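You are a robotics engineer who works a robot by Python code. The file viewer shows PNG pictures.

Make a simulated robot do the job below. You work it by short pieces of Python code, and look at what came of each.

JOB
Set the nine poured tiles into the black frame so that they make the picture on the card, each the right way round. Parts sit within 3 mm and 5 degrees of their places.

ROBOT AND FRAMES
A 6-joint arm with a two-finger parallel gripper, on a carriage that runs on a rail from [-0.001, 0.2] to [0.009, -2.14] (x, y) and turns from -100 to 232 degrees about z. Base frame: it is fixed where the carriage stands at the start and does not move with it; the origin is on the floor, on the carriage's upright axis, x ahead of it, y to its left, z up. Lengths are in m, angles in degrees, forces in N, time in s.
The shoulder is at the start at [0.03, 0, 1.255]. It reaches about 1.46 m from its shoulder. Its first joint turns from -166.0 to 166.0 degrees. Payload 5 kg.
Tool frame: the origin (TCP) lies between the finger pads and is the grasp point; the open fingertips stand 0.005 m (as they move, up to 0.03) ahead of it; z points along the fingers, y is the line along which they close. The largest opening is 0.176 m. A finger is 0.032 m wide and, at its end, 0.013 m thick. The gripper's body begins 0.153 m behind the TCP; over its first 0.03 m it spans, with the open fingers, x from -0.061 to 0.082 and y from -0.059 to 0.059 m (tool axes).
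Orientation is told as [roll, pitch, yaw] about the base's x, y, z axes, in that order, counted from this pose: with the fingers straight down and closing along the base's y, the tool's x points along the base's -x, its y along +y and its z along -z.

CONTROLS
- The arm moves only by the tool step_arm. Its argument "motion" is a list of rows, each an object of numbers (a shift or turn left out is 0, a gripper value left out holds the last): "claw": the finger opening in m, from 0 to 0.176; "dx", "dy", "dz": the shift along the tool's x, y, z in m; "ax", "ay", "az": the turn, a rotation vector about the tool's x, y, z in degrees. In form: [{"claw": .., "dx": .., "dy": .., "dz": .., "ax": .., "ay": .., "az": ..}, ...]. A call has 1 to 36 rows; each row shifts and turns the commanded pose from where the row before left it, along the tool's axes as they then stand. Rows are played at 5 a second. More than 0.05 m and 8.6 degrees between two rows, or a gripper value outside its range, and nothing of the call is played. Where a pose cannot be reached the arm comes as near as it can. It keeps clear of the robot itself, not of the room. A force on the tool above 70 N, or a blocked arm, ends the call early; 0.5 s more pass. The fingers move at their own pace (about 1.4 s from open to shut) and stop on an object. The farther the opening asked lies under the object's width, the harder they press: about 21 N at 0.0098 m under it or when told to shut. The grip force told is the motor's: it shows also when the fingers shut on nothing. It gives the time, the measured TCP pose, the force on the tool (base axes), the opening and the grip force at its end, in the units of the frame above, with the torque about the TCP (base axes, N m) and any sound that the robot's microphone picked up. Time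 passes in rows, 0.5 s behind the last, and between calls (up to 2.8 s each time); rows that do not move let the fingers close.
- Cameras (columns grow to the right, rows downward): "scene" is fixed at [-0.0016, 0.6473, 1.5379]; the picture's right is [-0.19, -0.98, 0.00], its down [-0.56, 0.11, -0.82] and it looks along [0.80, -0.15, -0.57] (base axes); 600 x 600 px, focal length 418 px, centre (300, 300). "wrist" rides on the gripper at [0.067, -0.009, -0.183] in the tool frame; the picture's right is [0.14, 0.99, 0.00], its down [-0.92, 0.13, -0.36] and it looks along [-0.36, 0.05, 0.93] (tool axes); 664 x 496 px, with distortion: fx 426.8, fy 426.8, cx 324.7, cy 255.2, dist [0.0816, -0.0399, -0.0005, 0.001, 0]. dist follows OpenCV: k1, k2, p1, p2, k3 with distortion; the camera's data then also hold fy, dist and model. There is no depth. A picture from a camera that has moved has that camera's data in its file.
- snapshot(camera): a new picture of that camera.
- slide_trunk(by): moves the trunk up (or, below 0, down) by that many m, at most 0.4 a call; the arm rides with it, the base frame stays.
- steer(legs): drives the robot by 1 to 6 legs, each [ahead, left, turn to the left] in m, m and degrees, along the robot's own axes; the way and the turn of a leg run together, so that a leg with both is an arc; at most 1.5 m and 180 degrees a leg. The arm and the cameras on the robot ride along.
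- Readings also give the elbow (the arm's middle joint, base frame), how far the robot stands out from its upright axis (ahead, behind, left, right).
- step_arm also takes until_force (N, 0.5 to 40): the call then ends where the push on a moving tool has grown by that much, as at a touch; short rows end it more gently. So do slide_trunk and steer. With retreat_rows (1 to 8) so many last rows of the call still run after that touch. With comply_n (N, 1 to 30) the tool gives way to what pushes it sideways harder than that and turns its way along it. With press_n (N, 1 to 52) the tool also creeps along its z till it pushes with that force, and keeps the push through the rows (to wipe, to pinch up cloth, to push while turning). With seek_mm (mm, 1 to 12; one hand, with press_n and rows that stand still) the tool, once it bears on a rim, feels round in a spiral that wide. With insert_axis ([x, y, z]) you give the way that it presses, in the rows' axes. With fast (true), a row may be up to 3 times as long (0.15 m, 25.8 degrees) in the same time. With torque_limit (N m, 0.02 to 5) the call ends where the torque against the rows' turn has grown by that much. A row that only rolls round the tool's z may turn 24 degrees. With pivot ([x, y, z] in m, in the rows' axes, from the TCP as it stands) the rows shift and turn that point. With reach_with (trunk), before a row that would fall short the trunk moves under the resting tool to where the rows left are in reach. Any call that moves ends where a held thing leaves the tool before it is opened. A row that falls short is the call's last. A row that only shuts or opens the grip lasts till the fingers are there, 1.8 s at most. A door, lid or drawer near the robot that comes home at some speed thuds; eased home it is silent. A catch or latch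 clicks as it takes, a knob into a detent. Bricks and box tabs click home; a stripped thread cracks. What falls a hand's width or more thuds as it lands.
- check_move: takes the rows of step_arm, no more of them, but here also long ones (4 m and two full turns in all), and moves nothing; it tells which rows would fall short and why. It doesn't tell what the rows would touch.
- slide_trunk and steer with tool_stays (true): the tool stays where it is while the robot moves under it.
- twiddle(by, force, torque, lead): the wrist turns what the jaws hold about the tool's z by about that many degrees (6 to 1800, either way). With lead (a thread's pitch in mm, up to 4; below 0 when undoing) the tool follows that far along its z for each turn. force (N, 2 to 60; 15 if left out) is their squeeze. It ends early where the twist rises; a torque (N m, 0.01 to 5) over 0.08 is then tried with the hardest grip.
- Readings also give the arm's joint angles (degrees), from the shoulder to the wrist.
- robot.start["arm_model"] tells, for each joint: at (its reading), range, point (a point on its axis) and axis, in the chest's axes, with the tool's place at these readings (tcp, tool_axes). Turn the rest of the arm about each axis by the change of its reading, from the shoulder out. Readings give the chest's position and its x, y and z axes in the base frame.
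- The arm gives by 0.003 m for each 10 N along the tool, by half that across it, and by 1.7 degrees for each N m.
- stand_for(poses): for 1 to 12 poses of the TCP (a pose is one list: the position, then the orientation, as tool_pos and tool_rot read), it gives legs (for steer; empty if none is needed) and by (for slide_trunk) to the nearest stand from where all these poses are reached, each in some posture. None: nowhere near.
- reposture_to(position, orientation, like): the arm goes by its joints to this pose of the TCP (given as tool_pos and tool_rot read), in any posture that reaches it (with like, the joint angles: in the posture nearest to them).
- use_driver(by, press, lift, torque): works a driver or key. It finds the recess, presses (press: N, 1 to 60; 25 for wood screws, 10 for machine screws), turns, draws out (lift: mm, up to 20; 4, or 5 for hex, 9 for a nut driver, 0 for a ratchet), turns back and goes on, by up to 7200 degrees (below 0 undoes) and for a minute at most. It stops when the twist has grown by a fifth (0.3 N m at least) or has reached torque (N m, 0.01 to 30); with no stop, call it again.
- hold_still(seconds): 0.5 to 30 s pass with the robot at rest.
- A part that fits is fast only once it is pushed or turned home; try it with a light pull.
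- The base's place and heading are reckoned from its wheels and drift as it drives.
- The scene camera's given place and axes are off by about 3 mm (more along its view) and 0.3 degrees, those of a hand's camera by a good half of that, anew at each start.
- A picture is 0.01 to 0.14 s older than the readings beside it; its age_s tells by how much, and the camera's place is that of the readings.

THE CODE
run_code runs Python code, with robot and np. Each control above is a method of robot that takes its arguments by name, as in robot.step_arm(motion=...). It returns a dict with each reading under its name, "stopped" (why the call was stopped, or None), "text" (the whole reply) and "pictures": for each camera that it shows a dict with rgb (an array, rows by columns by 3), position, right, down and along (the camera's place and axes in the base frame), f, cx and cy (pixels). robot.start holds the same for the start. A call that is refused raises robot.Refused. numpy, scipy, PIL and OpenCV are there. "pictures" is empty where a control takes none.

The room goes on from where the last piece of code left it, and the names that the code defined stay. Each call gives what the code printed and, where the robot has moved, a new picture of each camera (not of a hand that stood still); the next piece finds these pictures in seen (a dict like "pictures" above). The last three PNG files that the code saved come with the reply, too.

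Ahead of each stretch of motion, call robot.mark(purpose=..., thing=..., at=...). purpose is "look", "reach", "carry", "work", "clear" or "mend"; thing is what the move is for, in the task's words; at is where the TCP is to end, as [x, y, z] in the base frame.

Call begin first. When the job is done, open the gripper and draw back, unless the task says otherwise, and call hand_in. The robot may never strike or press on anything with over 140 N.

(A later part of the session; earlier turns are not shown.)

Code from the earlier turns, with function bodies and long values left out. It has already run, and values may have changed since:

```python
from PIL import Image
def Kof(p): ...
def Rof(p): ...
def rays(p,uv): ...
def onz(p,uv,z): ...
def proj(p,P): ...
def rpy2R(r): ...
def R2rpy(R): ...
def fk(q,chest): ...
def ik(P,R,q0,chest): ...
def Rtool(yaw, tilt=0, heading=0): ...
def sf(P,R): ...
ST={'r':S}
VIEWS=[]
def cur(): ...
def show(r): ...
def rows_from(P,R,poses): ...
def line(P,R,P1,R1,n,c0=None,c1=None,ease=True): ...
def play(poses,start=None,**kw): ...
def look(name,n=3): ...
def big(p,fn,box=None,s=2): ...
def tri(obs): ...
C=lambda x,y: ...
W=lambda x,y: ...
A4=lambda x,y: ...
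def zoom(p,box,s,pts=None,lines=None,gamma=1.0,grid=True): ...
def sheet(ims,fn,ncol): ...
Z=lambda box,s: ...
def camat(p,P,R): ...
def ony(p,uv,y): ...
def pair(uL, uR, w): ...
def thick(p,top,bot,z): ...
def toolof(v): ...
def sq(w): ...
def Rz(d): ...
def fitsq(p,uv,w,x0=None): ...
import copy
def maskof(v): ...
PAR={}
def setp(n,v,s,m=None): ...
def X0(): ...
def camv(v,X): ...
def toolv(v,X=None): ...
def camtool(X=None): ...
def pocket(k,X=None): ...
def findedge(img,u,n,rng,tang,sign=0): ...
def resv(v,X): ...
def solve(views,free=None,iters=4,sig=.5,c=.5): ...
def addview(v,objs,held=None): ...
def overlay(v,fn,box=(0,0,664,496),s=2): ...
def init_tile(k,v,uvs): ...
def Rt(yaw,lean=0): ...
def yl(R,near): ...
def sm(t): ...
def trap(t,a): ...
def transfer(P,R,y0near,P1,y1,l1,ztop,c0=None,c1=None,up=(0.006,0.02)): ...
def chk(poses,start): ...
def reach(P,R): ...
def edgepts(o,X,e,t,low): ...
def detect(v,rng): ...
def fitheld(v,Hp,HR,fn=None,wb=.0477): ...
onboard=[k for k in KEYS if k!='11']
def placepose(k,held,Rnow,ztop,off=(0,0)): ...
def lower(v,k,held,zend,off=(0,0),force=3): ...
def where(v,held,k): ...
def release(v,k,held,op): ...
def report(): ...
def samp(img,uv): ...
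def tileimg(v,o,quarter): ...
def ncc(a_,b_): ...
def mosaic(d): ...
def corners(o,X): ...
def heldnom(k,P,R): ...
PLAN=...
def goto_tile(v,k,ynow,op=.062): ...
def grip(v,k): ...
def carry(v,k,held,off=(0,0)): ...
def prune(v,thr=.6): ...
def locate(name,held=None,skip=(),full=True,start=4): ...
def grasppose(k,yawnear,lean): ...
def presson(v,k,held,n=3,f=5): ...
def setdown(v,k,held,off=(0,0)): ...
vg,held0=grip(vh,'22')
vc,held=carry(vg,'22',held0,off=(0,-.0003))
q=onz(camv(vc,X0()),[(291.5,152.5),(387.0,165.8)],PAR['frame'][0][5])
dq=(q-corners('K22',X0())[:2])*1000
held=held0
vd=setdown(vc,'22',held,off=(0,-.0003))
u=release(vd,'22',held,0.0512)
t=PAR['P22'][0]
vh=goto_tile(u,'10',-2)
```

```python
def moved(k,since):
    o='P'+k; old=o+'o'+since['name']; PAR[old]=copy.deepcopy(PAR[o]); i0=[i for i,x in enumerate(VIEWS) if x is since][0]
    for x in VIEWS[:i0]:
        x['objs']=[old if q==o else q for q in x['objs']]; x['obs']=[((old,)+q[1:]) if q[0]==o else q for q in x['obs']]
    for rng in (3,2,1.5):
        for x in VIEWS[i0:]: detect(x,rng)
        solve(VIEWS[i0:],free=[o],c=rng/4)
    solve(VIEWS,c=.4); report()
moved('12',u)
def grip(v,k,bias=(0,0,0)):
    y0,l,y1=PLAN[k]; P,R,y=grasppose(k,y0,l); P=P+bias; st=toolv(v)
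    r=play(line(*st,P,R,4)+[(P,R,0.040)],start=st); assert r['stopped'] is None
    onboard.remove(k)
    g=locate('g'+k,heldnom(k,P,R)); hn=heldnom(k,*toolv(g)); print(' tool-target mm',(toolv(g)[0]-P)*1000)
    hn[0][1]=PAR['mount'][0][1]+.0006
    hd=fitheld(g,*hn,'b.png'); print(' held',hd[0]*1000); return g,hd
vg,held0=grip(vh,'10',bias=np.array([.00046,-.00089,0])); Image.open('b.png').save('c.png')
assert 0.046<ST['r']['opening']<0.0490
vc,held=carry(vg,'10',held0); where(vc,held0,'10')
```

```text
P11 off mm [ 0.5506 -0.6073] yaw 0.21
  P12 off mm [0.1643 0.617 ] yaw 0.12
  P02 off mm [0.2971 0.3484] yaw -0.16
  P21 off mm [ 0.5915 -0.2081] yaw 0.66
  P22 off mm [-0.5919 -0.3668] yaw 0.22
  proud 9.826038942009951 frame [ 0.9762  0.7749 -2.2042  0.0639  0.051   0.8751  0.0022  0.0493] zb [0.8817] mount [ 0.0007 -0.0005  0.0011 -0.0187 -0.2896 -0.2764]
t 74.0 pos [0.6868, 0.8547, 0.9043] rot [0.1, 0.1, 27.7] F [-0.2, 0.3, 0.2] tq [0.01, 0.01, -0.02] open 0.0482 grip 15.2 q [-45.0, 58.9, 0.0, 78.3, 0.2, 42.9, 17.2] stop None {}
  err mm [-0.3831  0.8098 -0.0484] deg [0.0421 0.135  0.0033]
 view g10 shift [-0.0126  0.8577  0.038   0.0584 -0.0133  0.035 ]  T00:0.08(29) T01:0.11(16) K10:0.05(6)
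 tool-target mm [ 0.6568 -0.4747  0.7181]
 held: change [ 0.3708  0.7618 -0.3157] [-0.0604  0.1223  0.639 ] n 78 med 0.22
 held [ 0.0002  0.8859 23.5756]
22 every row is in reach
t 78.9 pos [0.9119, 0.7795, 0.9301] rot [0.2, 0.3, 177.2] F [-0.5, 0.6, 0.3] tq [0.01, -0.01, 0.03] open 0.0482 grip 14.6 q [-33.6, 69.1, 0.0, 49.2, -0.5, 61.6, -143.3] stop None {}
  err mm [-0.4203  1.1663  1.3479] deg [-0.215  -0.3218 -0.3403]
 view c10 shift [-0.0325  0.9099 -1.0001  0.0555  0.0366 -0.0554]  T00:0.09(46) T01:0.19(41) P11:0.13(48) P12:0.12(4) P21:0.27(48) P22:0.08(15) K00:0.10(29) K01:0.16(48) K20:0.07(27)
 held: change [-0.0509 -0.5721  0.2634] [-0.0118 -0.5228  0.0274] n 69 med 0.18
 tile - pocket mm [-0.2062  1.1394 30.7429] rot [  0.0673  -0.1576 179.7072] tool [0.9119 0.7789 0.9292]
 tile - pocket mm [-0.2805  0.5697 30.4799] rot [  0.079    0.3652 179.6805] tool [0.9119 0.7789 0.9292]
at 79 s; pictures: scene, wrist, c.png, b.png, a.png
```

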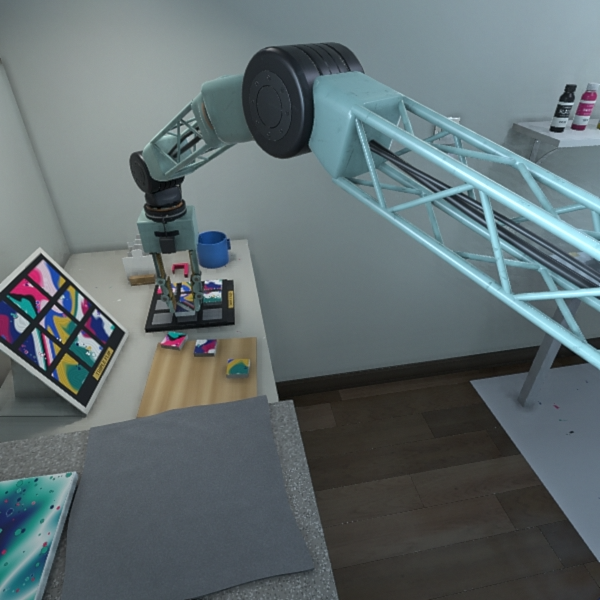

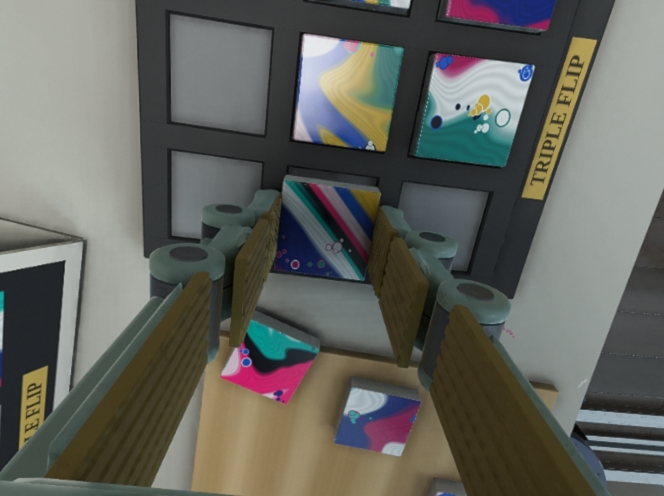

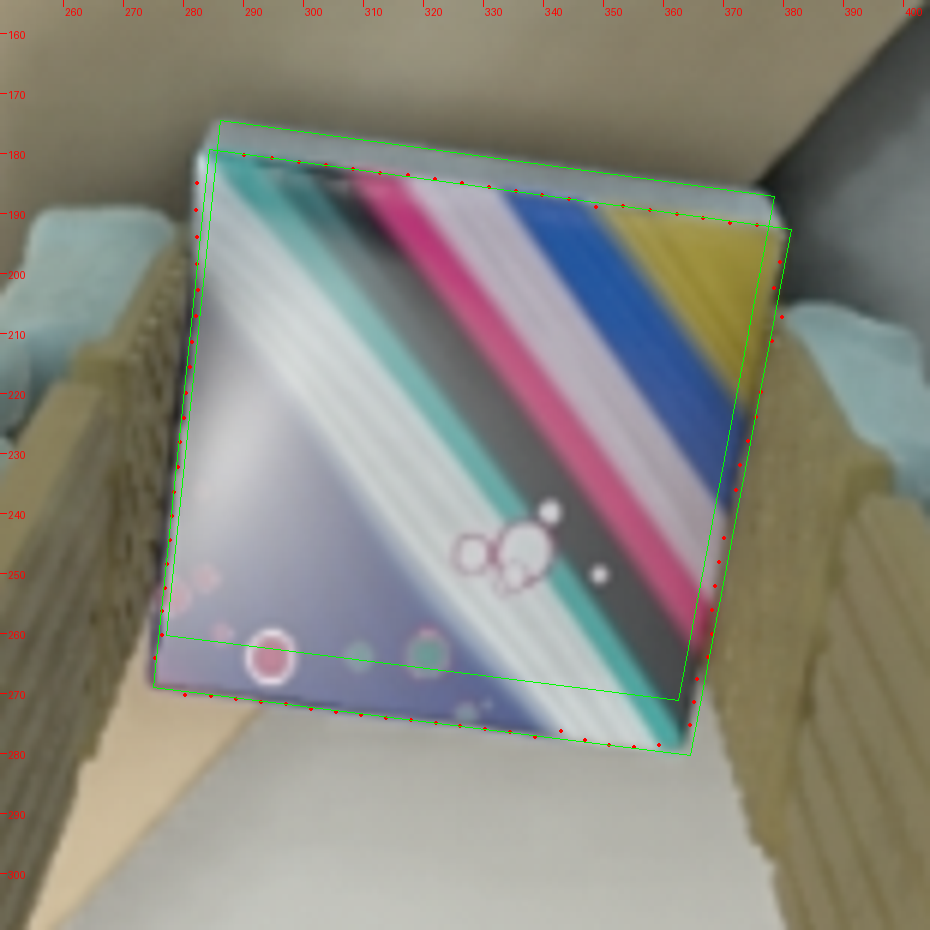

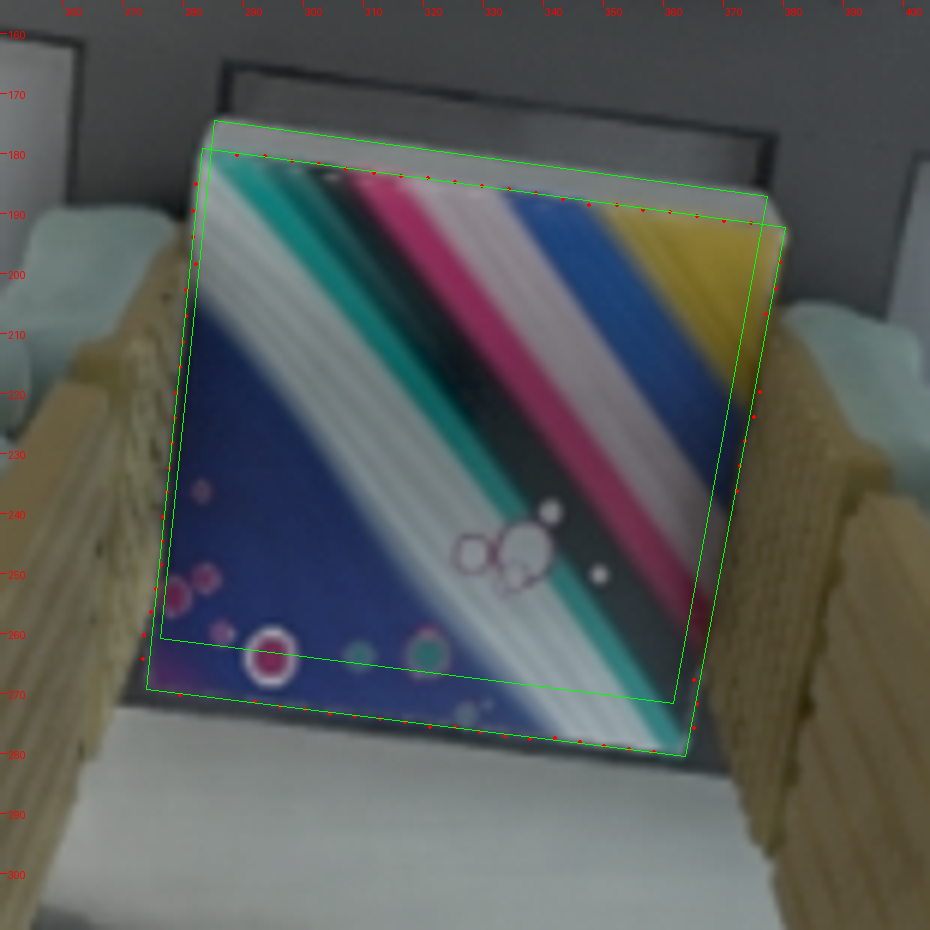

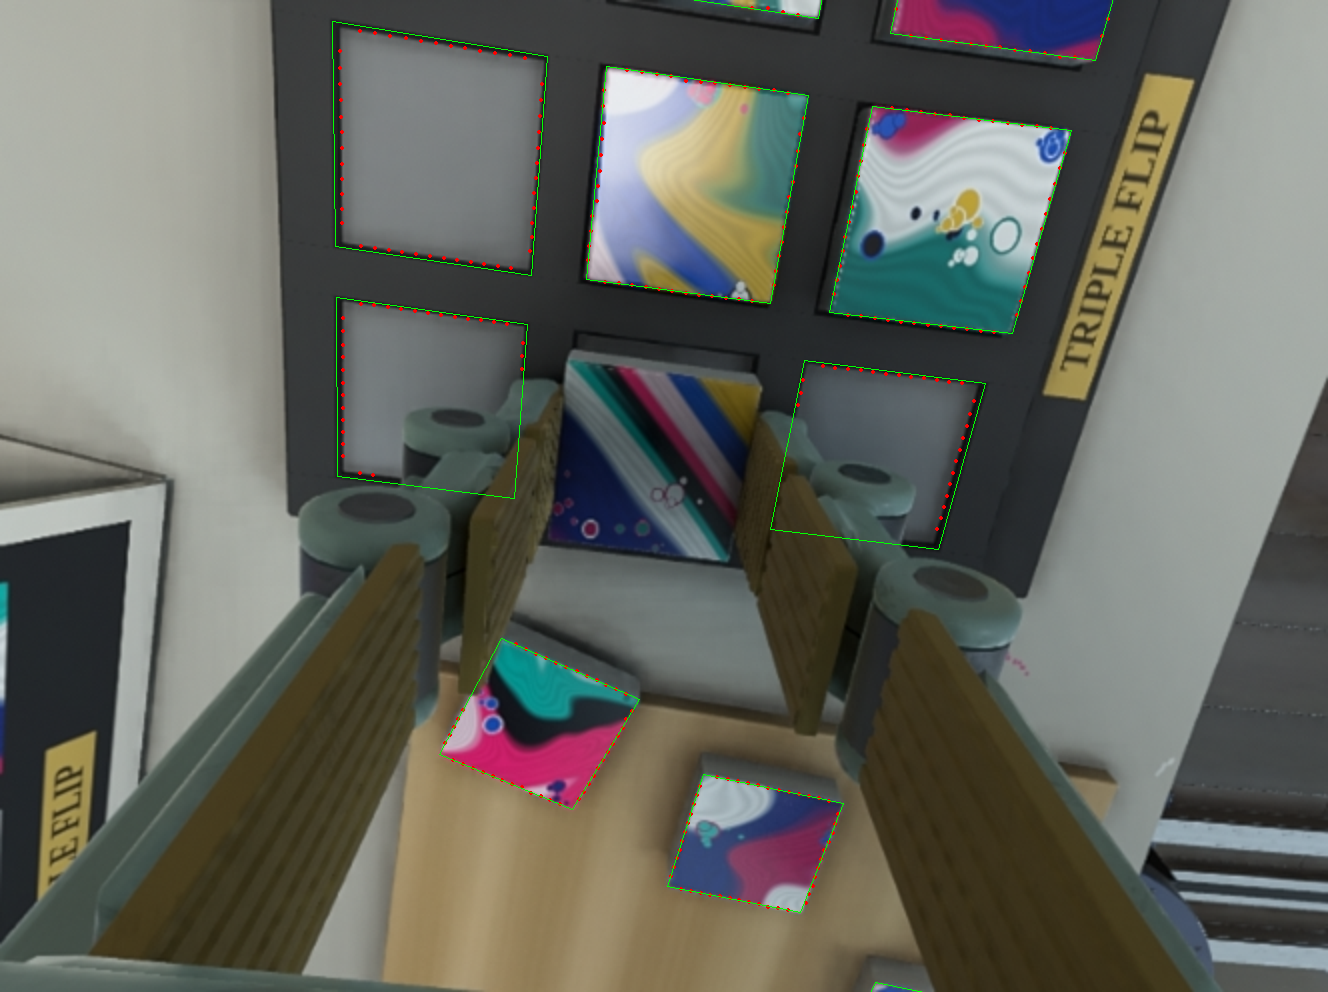

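```python
held=(held[0],held0[1]); vd=setdown(vc,'10',held)
```

```text
t 80.7 pos [0.9121, 0.7777, 0.9086] rot [0.4, -0.1, 177.7] F [-0.8, -0.2, 4.8] tq [-0.12, -0.05, 0.01] open 0.0482 grip 14.7 q [-33.5, 70.6, 0.0, 48.4, -0.3, 61.3, -144.1] stop None {}
  err mm [-0.1761 -0.0247  2.1718] deg [-0.1219  0.0738  0.1627]
 view d10 shift [ 0.359   0.252   0.8578  0.0407 -0.0708  0.0069]  T00:0.13(48) T01:0.18(45) P11:0.12(47) P21:0.29(48) P22:0.10(14) K00:0.09(25) K01:0.18(48) K20:0.13(24)
 tile - pocket mm [0.1821 0.1711 9.6514] rot [   0.0839   -0.0795 -179.7382] tool [0.9125 0.7779 0.9082]
at 81 s; pictures: scene, wrist, b.png
```

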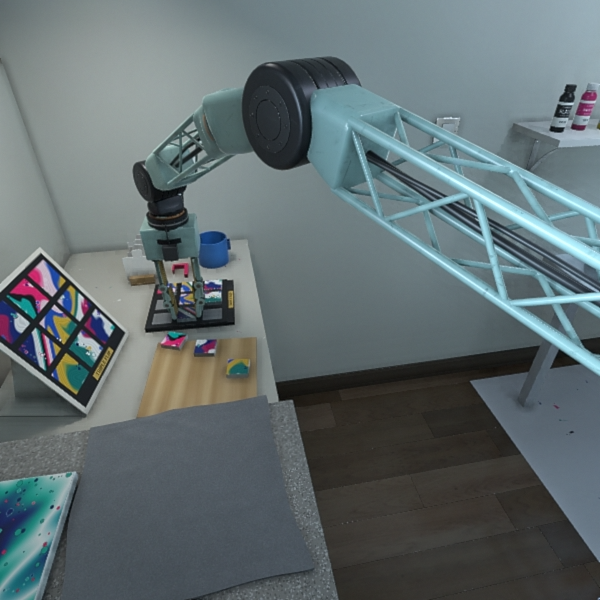

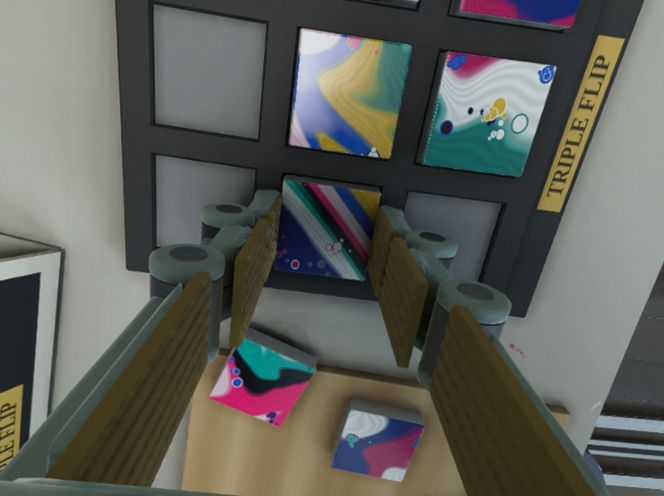

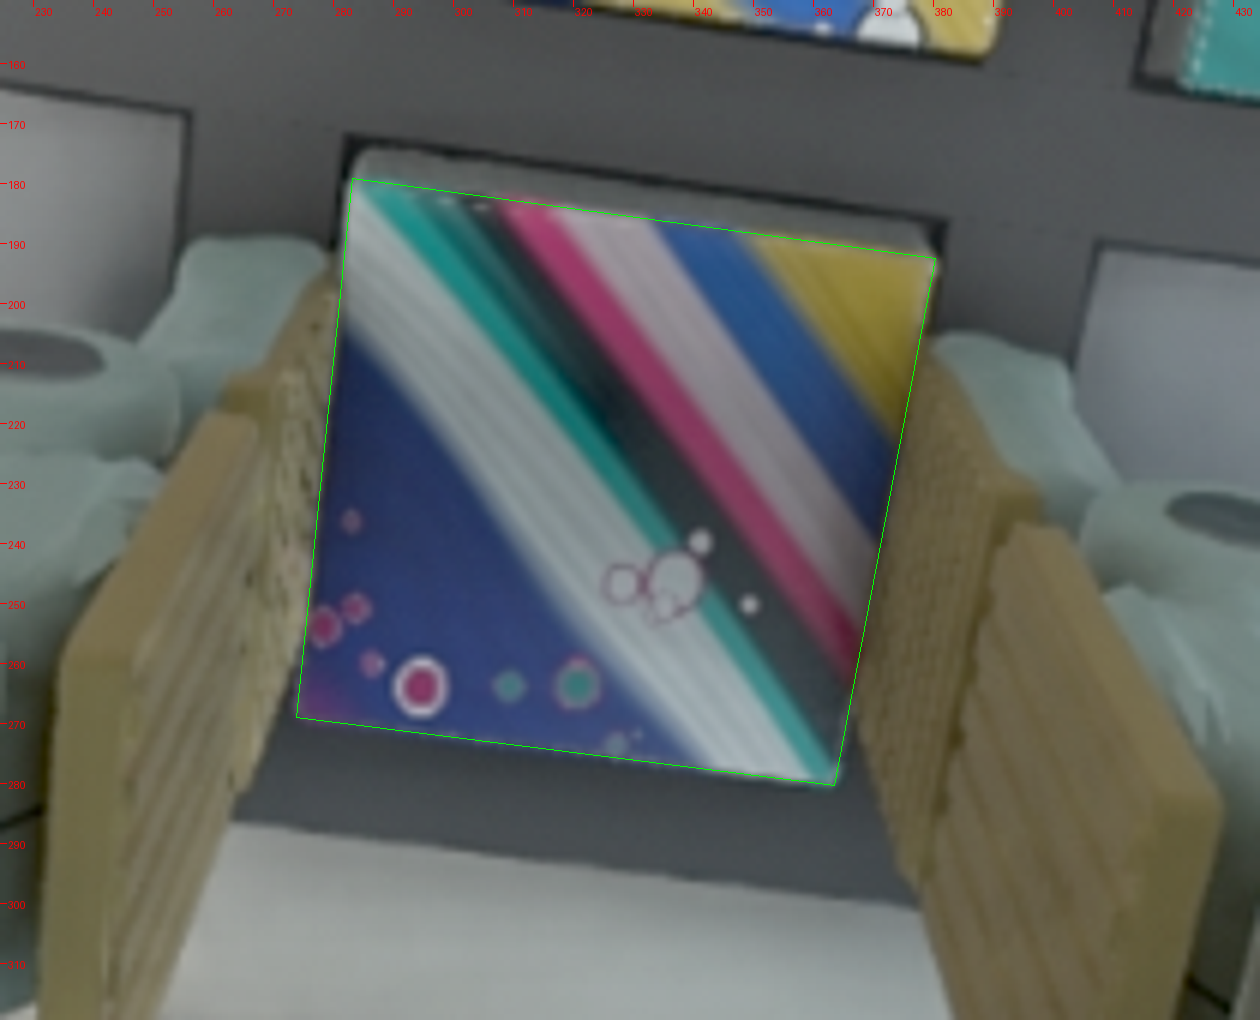

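```python
u=release(vd,'10',held,0.058); overlay(u,'c.png',(120,0,620,330),2)
t=PAR['P10'][0]; assert np.abs(t[:2]-pocket('10')[:2]).max()<.0016 and ST['r']['finger_force']<1
vh=goto_tile(u,'00',178); overlay(vh,'a.png')
print(toolv(vh)[0]-grasppose('00',*PLAN['00'][:2])[0])
```

```text
t 82.8 pos [0.9132, 0.7771, 0.94] rot [0.2, -0.1, 177.8] F [0.2, 0.5, 0.2] tq [0.0, 0.0, 0.0] open 0.0584 grip 0.0 q [-33.4, 68.6, 0.0, 48.8, -0.1, 62.8, -144.3] stop None {}
  err mm [ 0.7348 -0.807  -3.2477] deg [ 0.1589 -0.0165  0.0041]
 view u10 shift [ 0.1311 -1.041   1.3052 -0.0048 -0.1148  0.0578]  T00:0.13(46) T01:0.17(37) T20:0.20(9) P11:0.23(48) P12:0.76(8) P21:0.24(48) P22:0.18(16) P10:0.10(38) K00:0.06(23) K01:0.16(48) K20:0.07(22)
 dropped ['P12']
  P11 off mm [ 0.5397 -0.5765] yaw 0.22
  P12 off mm [0.1886 0.6923] yaw 0.16
  P02 off mm [0.2946 0.4105] yaw -0.18
  P21 off mm [ 0.5511 -0.0564] yaw 0.53
  P22 off mm [-0.5846 -0.3112] yaw 0.29
  P10 off mm [0.2156 0.0528] yaw 0.59
  proud 9.788088607212032 frame [ 0.9761  0.7748 -2.2009  0.0639  0.051   0.8754  0.0021  0.0494] zb [0.8821] mount [ 0.0006 -0.0004  0.0007 -0.0216 -0.287  -0.2808]
5 every row is in reach
t 84.4 pos [0.7734, 0.732, 0.9308] rot [0.0, 0.0, 171.8] F [0.0, -0.6, -0.8] tq [-0.03, 0.01, 0.01] open 0.0624 grip 0.1 q [-35.8, 56.3, 0.0, 81.0, 0.0, 42.7, -136.0] stop None {}
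  err mm [-0.0207  1.5322  1.5068] deg [ 0.      0.     -0.1887]
 view h00 shift [-1.1378  0.8146  0.7749  0.0815  0.0875  0.0138]  T00:0.15(39) T01:0.10(46)
[-0.0002  0.0012  0.0268]
at 84 s; pictures: scene, wrist, c.png, a.png
```

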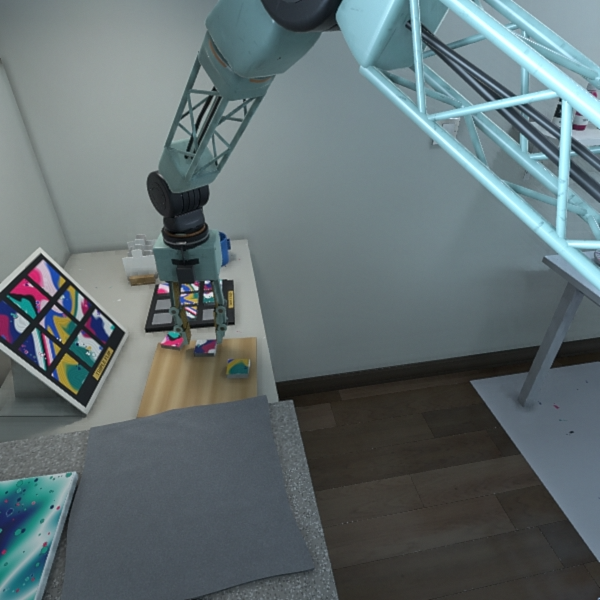

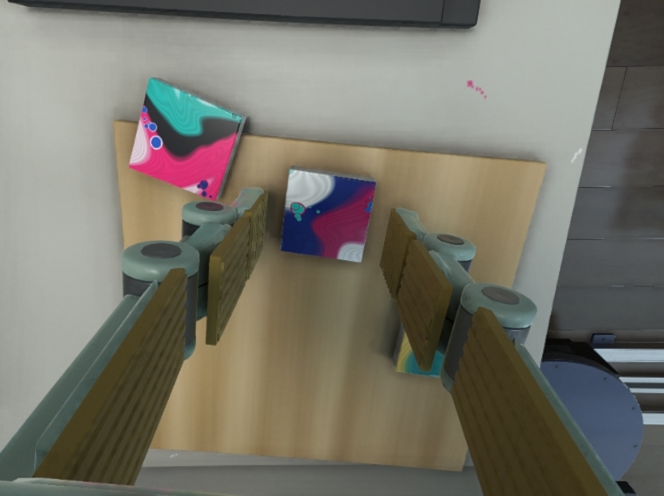

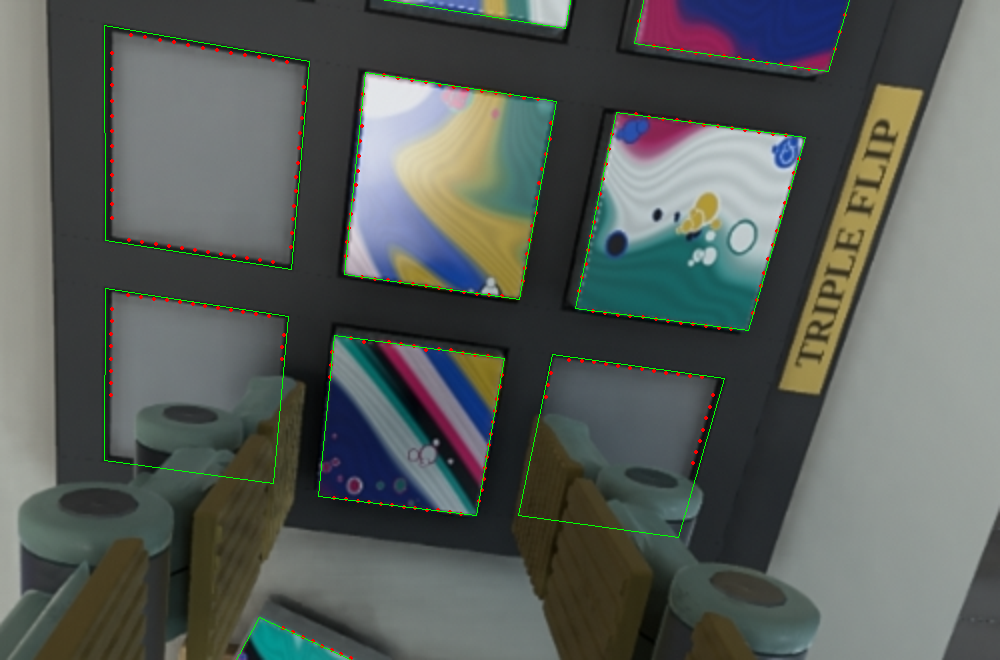

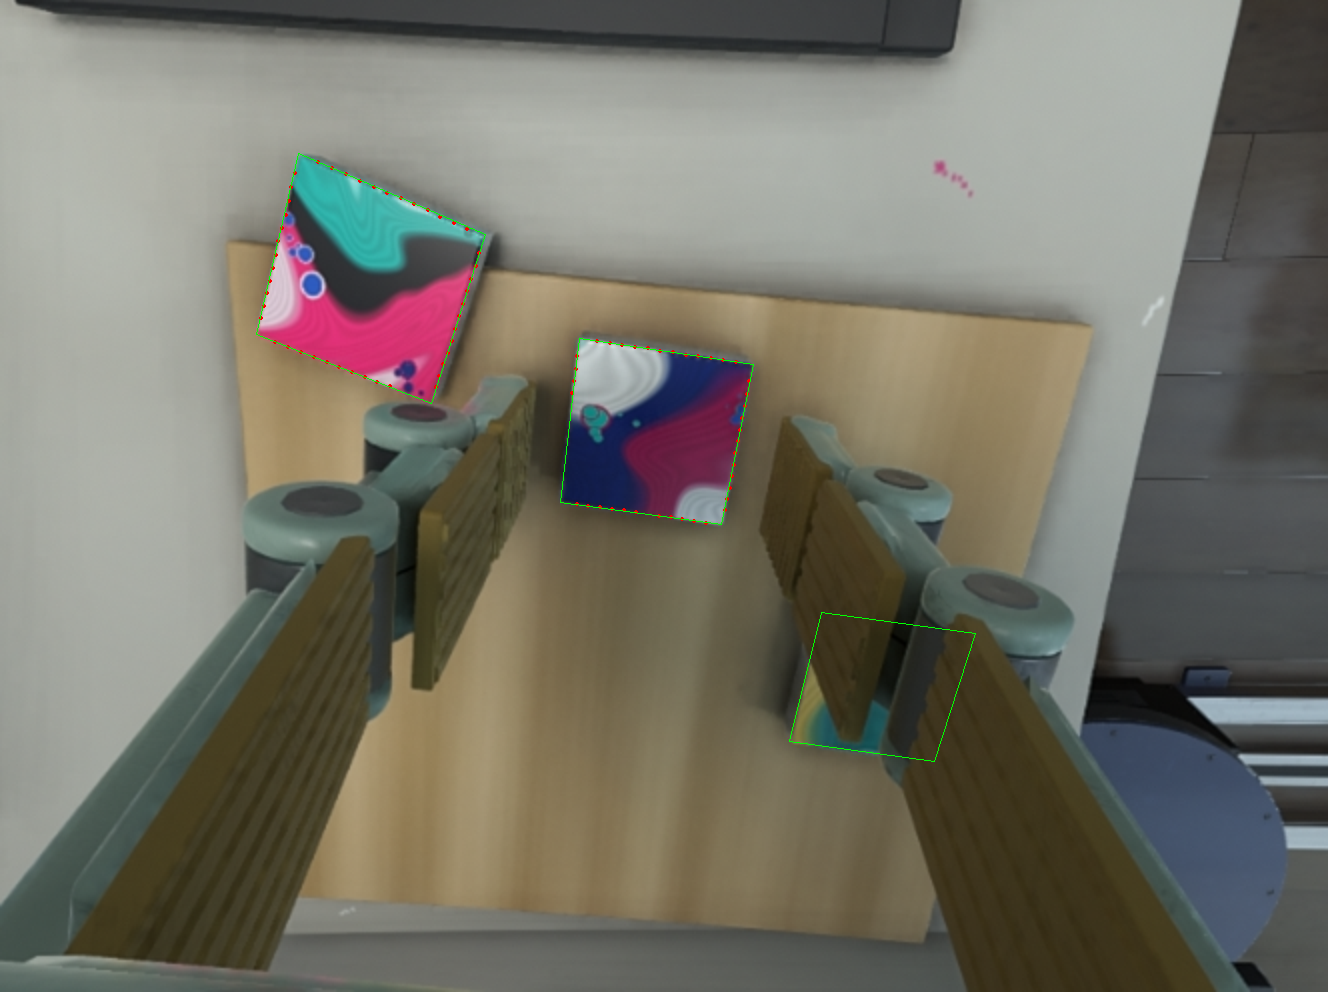

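```python
vg,held0=grip(vh,'00'); Image.open('b.png').save('c.png')
assert 0.046<ST['r']['opening']<0.0490
vc,held=carry(vg,'00',held0); where(vc,held0,'00')
```

```text
t 86.3 pos [0.7736, 0.7294, 0.9039] rot [-0.3, -0.3, 171.9] F [-0.3, 0.7, 0.0] tq [0.0, -0.02, 0.03] open 0.048 grip 14.9 q [-35.6, 58.0, 0.0, 81.0, 0.6, 41.0, -136.7] stop None {}
  err mm [ 0.1159 -1.0113 -0.3803] deg [ 0.3391  0.255  -0.0949]
 view g00 shift [ 0.3496 -0.1112  0.0785 -0.0154 -0.0103 -0.068 ]  T01:0.09(47) T20:0.32(8)
 tool-target mm [ 0.2625 -0.1278 -0.6345]
 held: change [ 0.1137 -0.1511 -0.0542] [-0.0428 -0.223   0.2472] n 73 med 0.17
 held [-0.0883  0.3327 21.8159]
14 every row is in reach
t 89.7 pos [0.9131, 0.8427, 0.9269] rot [0.0, -0.4, 87.9] F [-0.4, -0.1, 0.7] tq [0.05, -0.01, 0.02] open 0.048 grip 11.9 q [-36.1, 74.6, 0.0, 36.2, 0.3, 68.9, -51.9] stop None {}
  err mm [-1.8314  1.854  -0.1671] deg [-0.0816  0.003   0.0546]
 view c00 shift [-0.3755 -0.0251  1.3307  0.0479 -0.1464 -0.1311]  T01:0.16(48) P11:0.14(48) P12:0.14(35) P02:0.12(48) P10:0.22(48) K01:0.10(29) K20:0.11(9)
 held: change [-0.0858  0.0492  0.1899] [0.0298 0.5727 0.3026] n 68 med 0.22
 tile - pocket mm [-1.1455 -0.0907 30.7498] rot [ -0.1256   0.453  -89.6614] tool [0.9138 0.8407 0.9276]
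 tile - pocket mm [-1.1985 -0.1749 30.5603] rot [ -0.1563  -0.1204 -89.9626] tool [0.9138 0.8407 0.9276]
at 90 s; pictures: scene, wrist, c.png, b.png, a.png
```

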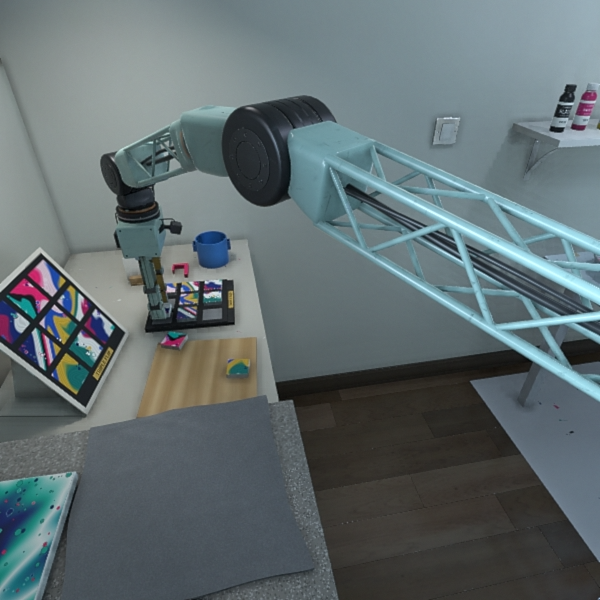

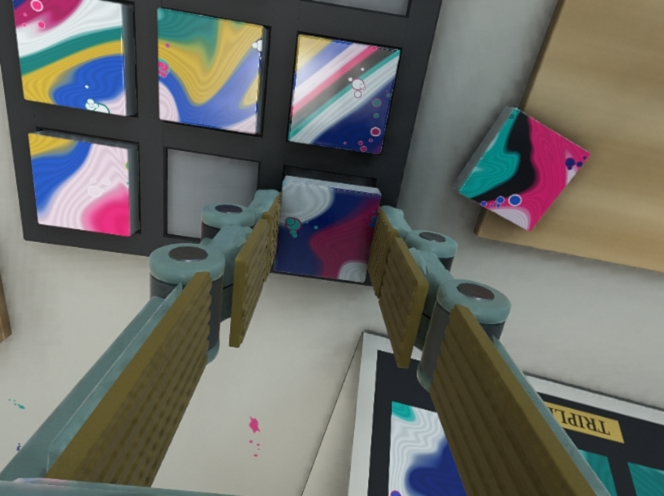

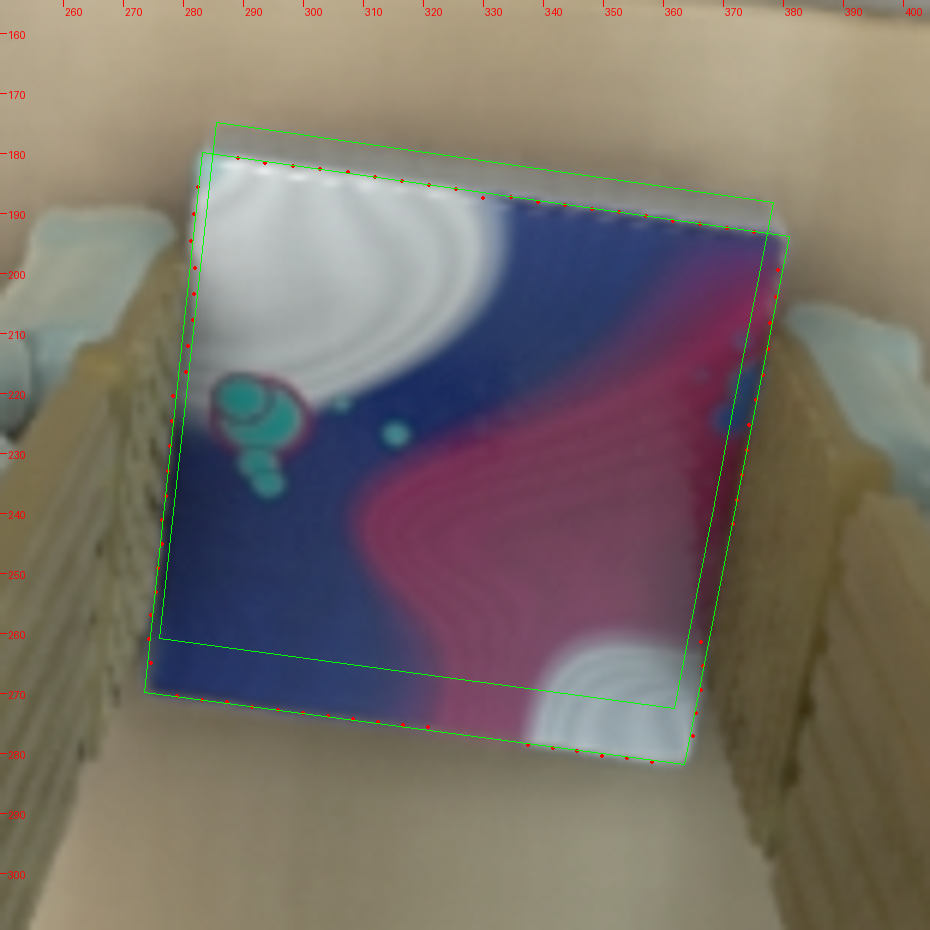

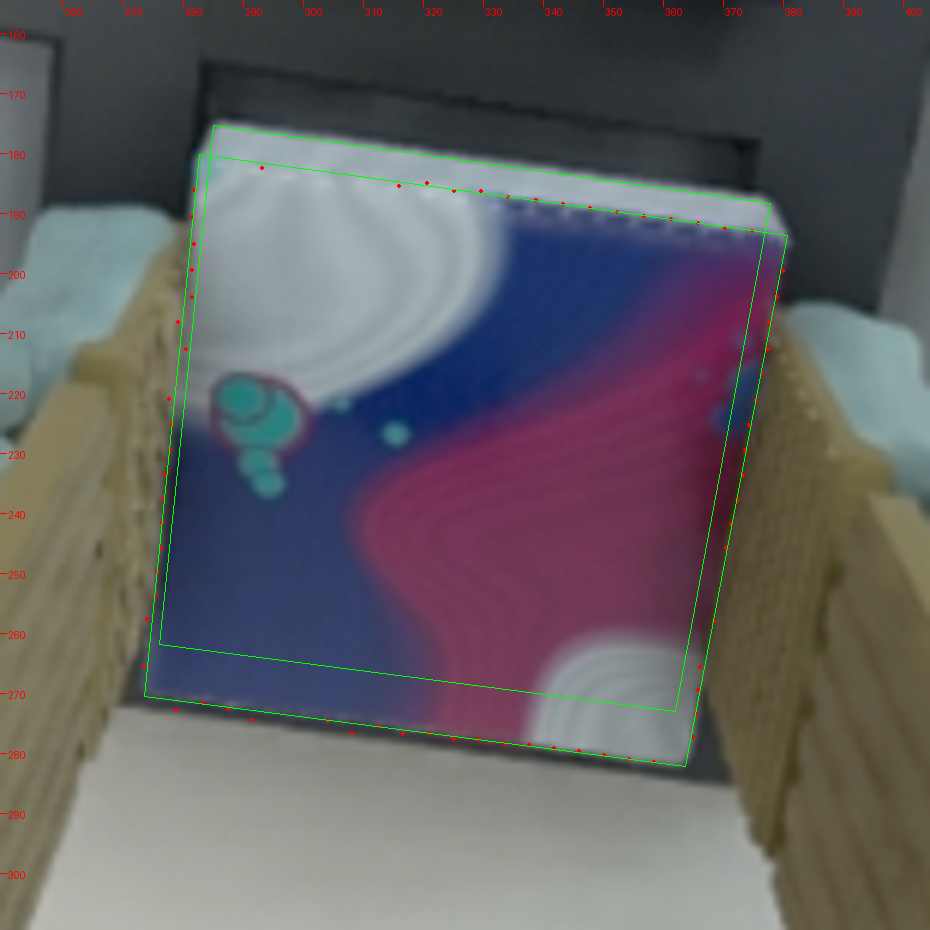

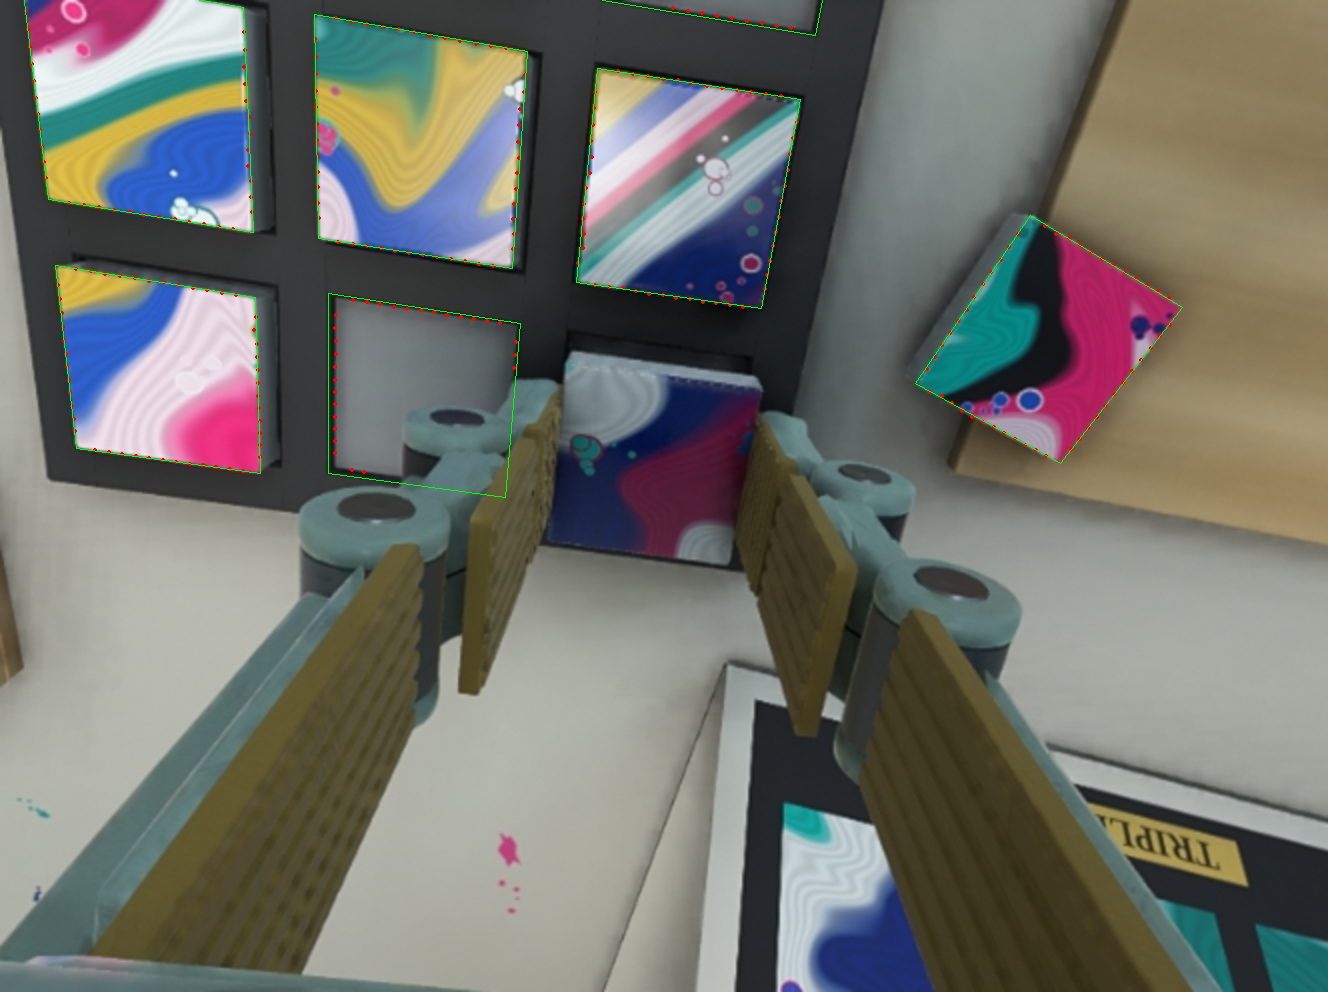

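```python
held=held0; vd=setdown(vc,'00',held)
```

```text
t 92.0 pos [0.9161, 0.8417, 0.9062] rot [-0.3, -0.5, 87.9] F [0.3, -0.2, 0.3] tq [0.01, 0.01, 0.03] open 0.048 grip 12.7 q [-36.1, 75.8, 0.0, 35.9, 0.2, 67.8, -51.9] stop stopped in row 8: the force on the tool changed by as much as was asked; the commanded pose now lies on the row's line, as far along as the tool got {}
  err mm [1.1612 0.8689 1.1235] deg [ 0.0182 -0.0045  0.0518]
 view d00 shift [ 0.5859 -0.3701  0.4623 -0.0341 -0.1052 -0.0156]  T01:0.17(48) P11:0.20(45) P12:0.19(24) P02:0.10(46) P10:0.19(48) K01:0.06(25)
 tile - pocket mm [0.5089 0.4289 9.1417] rot [ -0.0527  -0.0904 -89.9171] tool [0.9154 0.8413 0.9063]
at 92 s; pictures: scene, wrist, b.png
```

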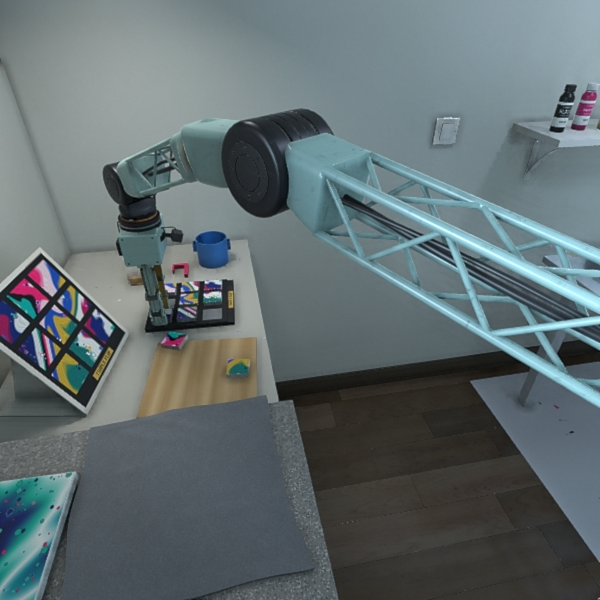

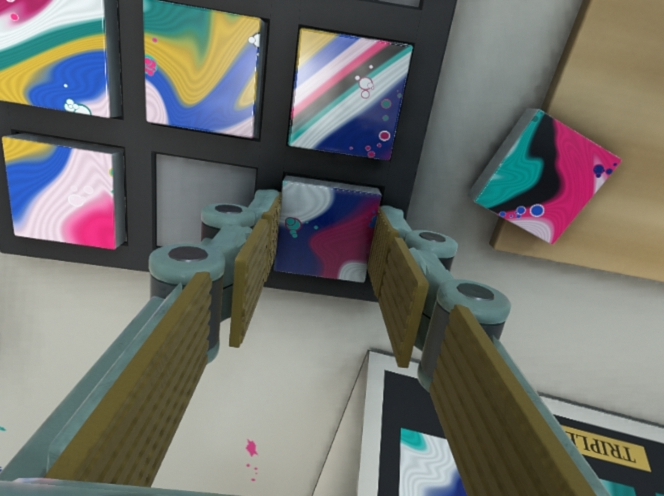

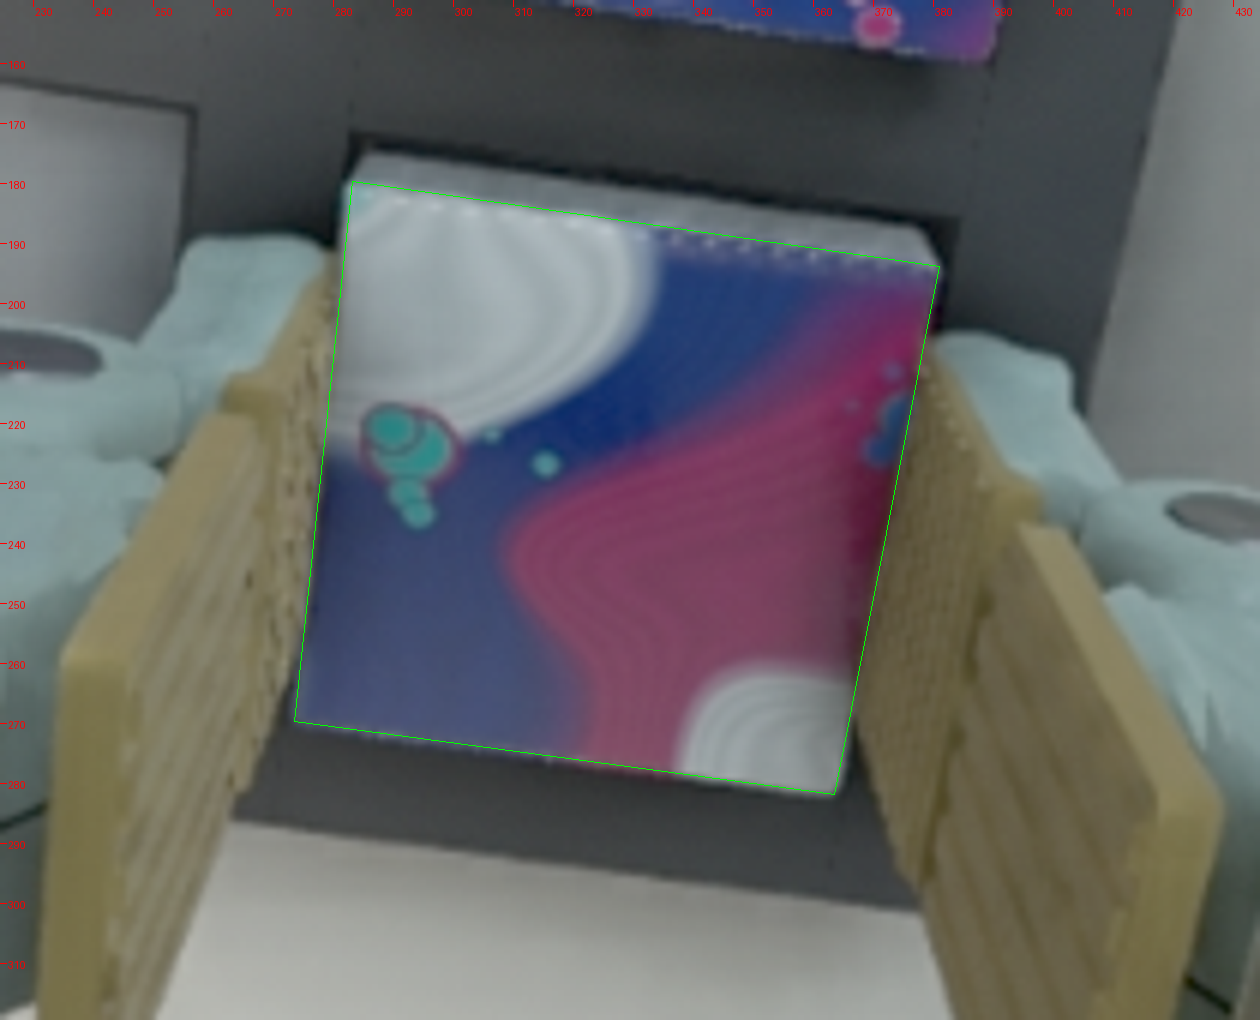

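```python
u=release(vd,'00',held,0.058); overlay(u,'c.png',(0,0,500,330),2)
t=PAR['P00'][0]; assert np.abs(t[:2]-pocket('00')[:2]).max()<.0016 and ST['r']['finger_force']<1
vh=goto_tile(u,'20',88); overlay(vh,'a.png')
print(toolv(vh)[0]-grasppose('20',*PLAN['20'][:2])[0])
```

```text
t 93.5 pos [0.9157, 0.8413, 0.9416] rot [-0.3, -0.5, 87.9] F [0.2, -0.7, -1.0] tq [-0.04, 0.06, -0.01] open 0.0584 grip 0.2 q [-36.0, 74.0, 0.0, 35.9, 0.2, 69.6, -51.9] stop None {}
  err mm [ 0.2646 -0.0331  0.3111] deg [ 0.1067 -0.0605 -0.0372]
 view u00 shift [-0.5248 -0.4022  0.9614  0.0253 -0.0752 -0.0212]  T01:0.17(48) P11:0.17(48) P12:0.16(37) P02:0.10(48) P10:0.19(48) P00:0.18(45) K01:0.06(25) K20:0.05(13)
  P11 off mm [ 0.5309 -0.5586] yaw 0.22
  P12 off mm [0.1789 0.678 ] yaw 0.09
  P02 off mm [0.2603 0.3015] yaw -0.26
  P21 off mm [ 0.5308 -0.058 ] yaw 0.54
  P22 off mm [-0.6216 -0.3087] yaw 0.27
  P10 off mm [0.1435 0.0995] yaw 0.33
  P00 off mm [0.6556 0.3577] yaw 0.22
  proud 9.777028681114963 frame [ 0.9761  0.7749 -2.1901  0.0639  0.051   0.8753  0.0022  0.0493] zb [0.8819] mount [ 0.0005 -0.0004  0.0007  0.0105 -0.287  -0.2735]
10 every row is in reach
t 96.0 pos [0.6907, 0.657, 0.9299] rot [-0.2, -0.2, 82.1] F [0.6, 0.6, -0.2] tq [0.01, 0.03, 0.0] open 0.0625 grip 0.1 q [-35.0, 49.7, 0.0, 99.2, 0.2, 30.9, -47.2] stop None {}
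  err mm [ 0.5385 -2.192   0.7564] deg [ 0.1705 -0.2257  0.0702]
 view h20 shift [ 0.3129 -0.3558  0.37   -0.0031 -0.0696  0.0198]  T20:0.14(38) P10:0.14(14) K20:0.07(9)
[ 0.0009 -0.0009  0.0253]
at 96 s; pictures: scene, wrist, c.png, a.png
```

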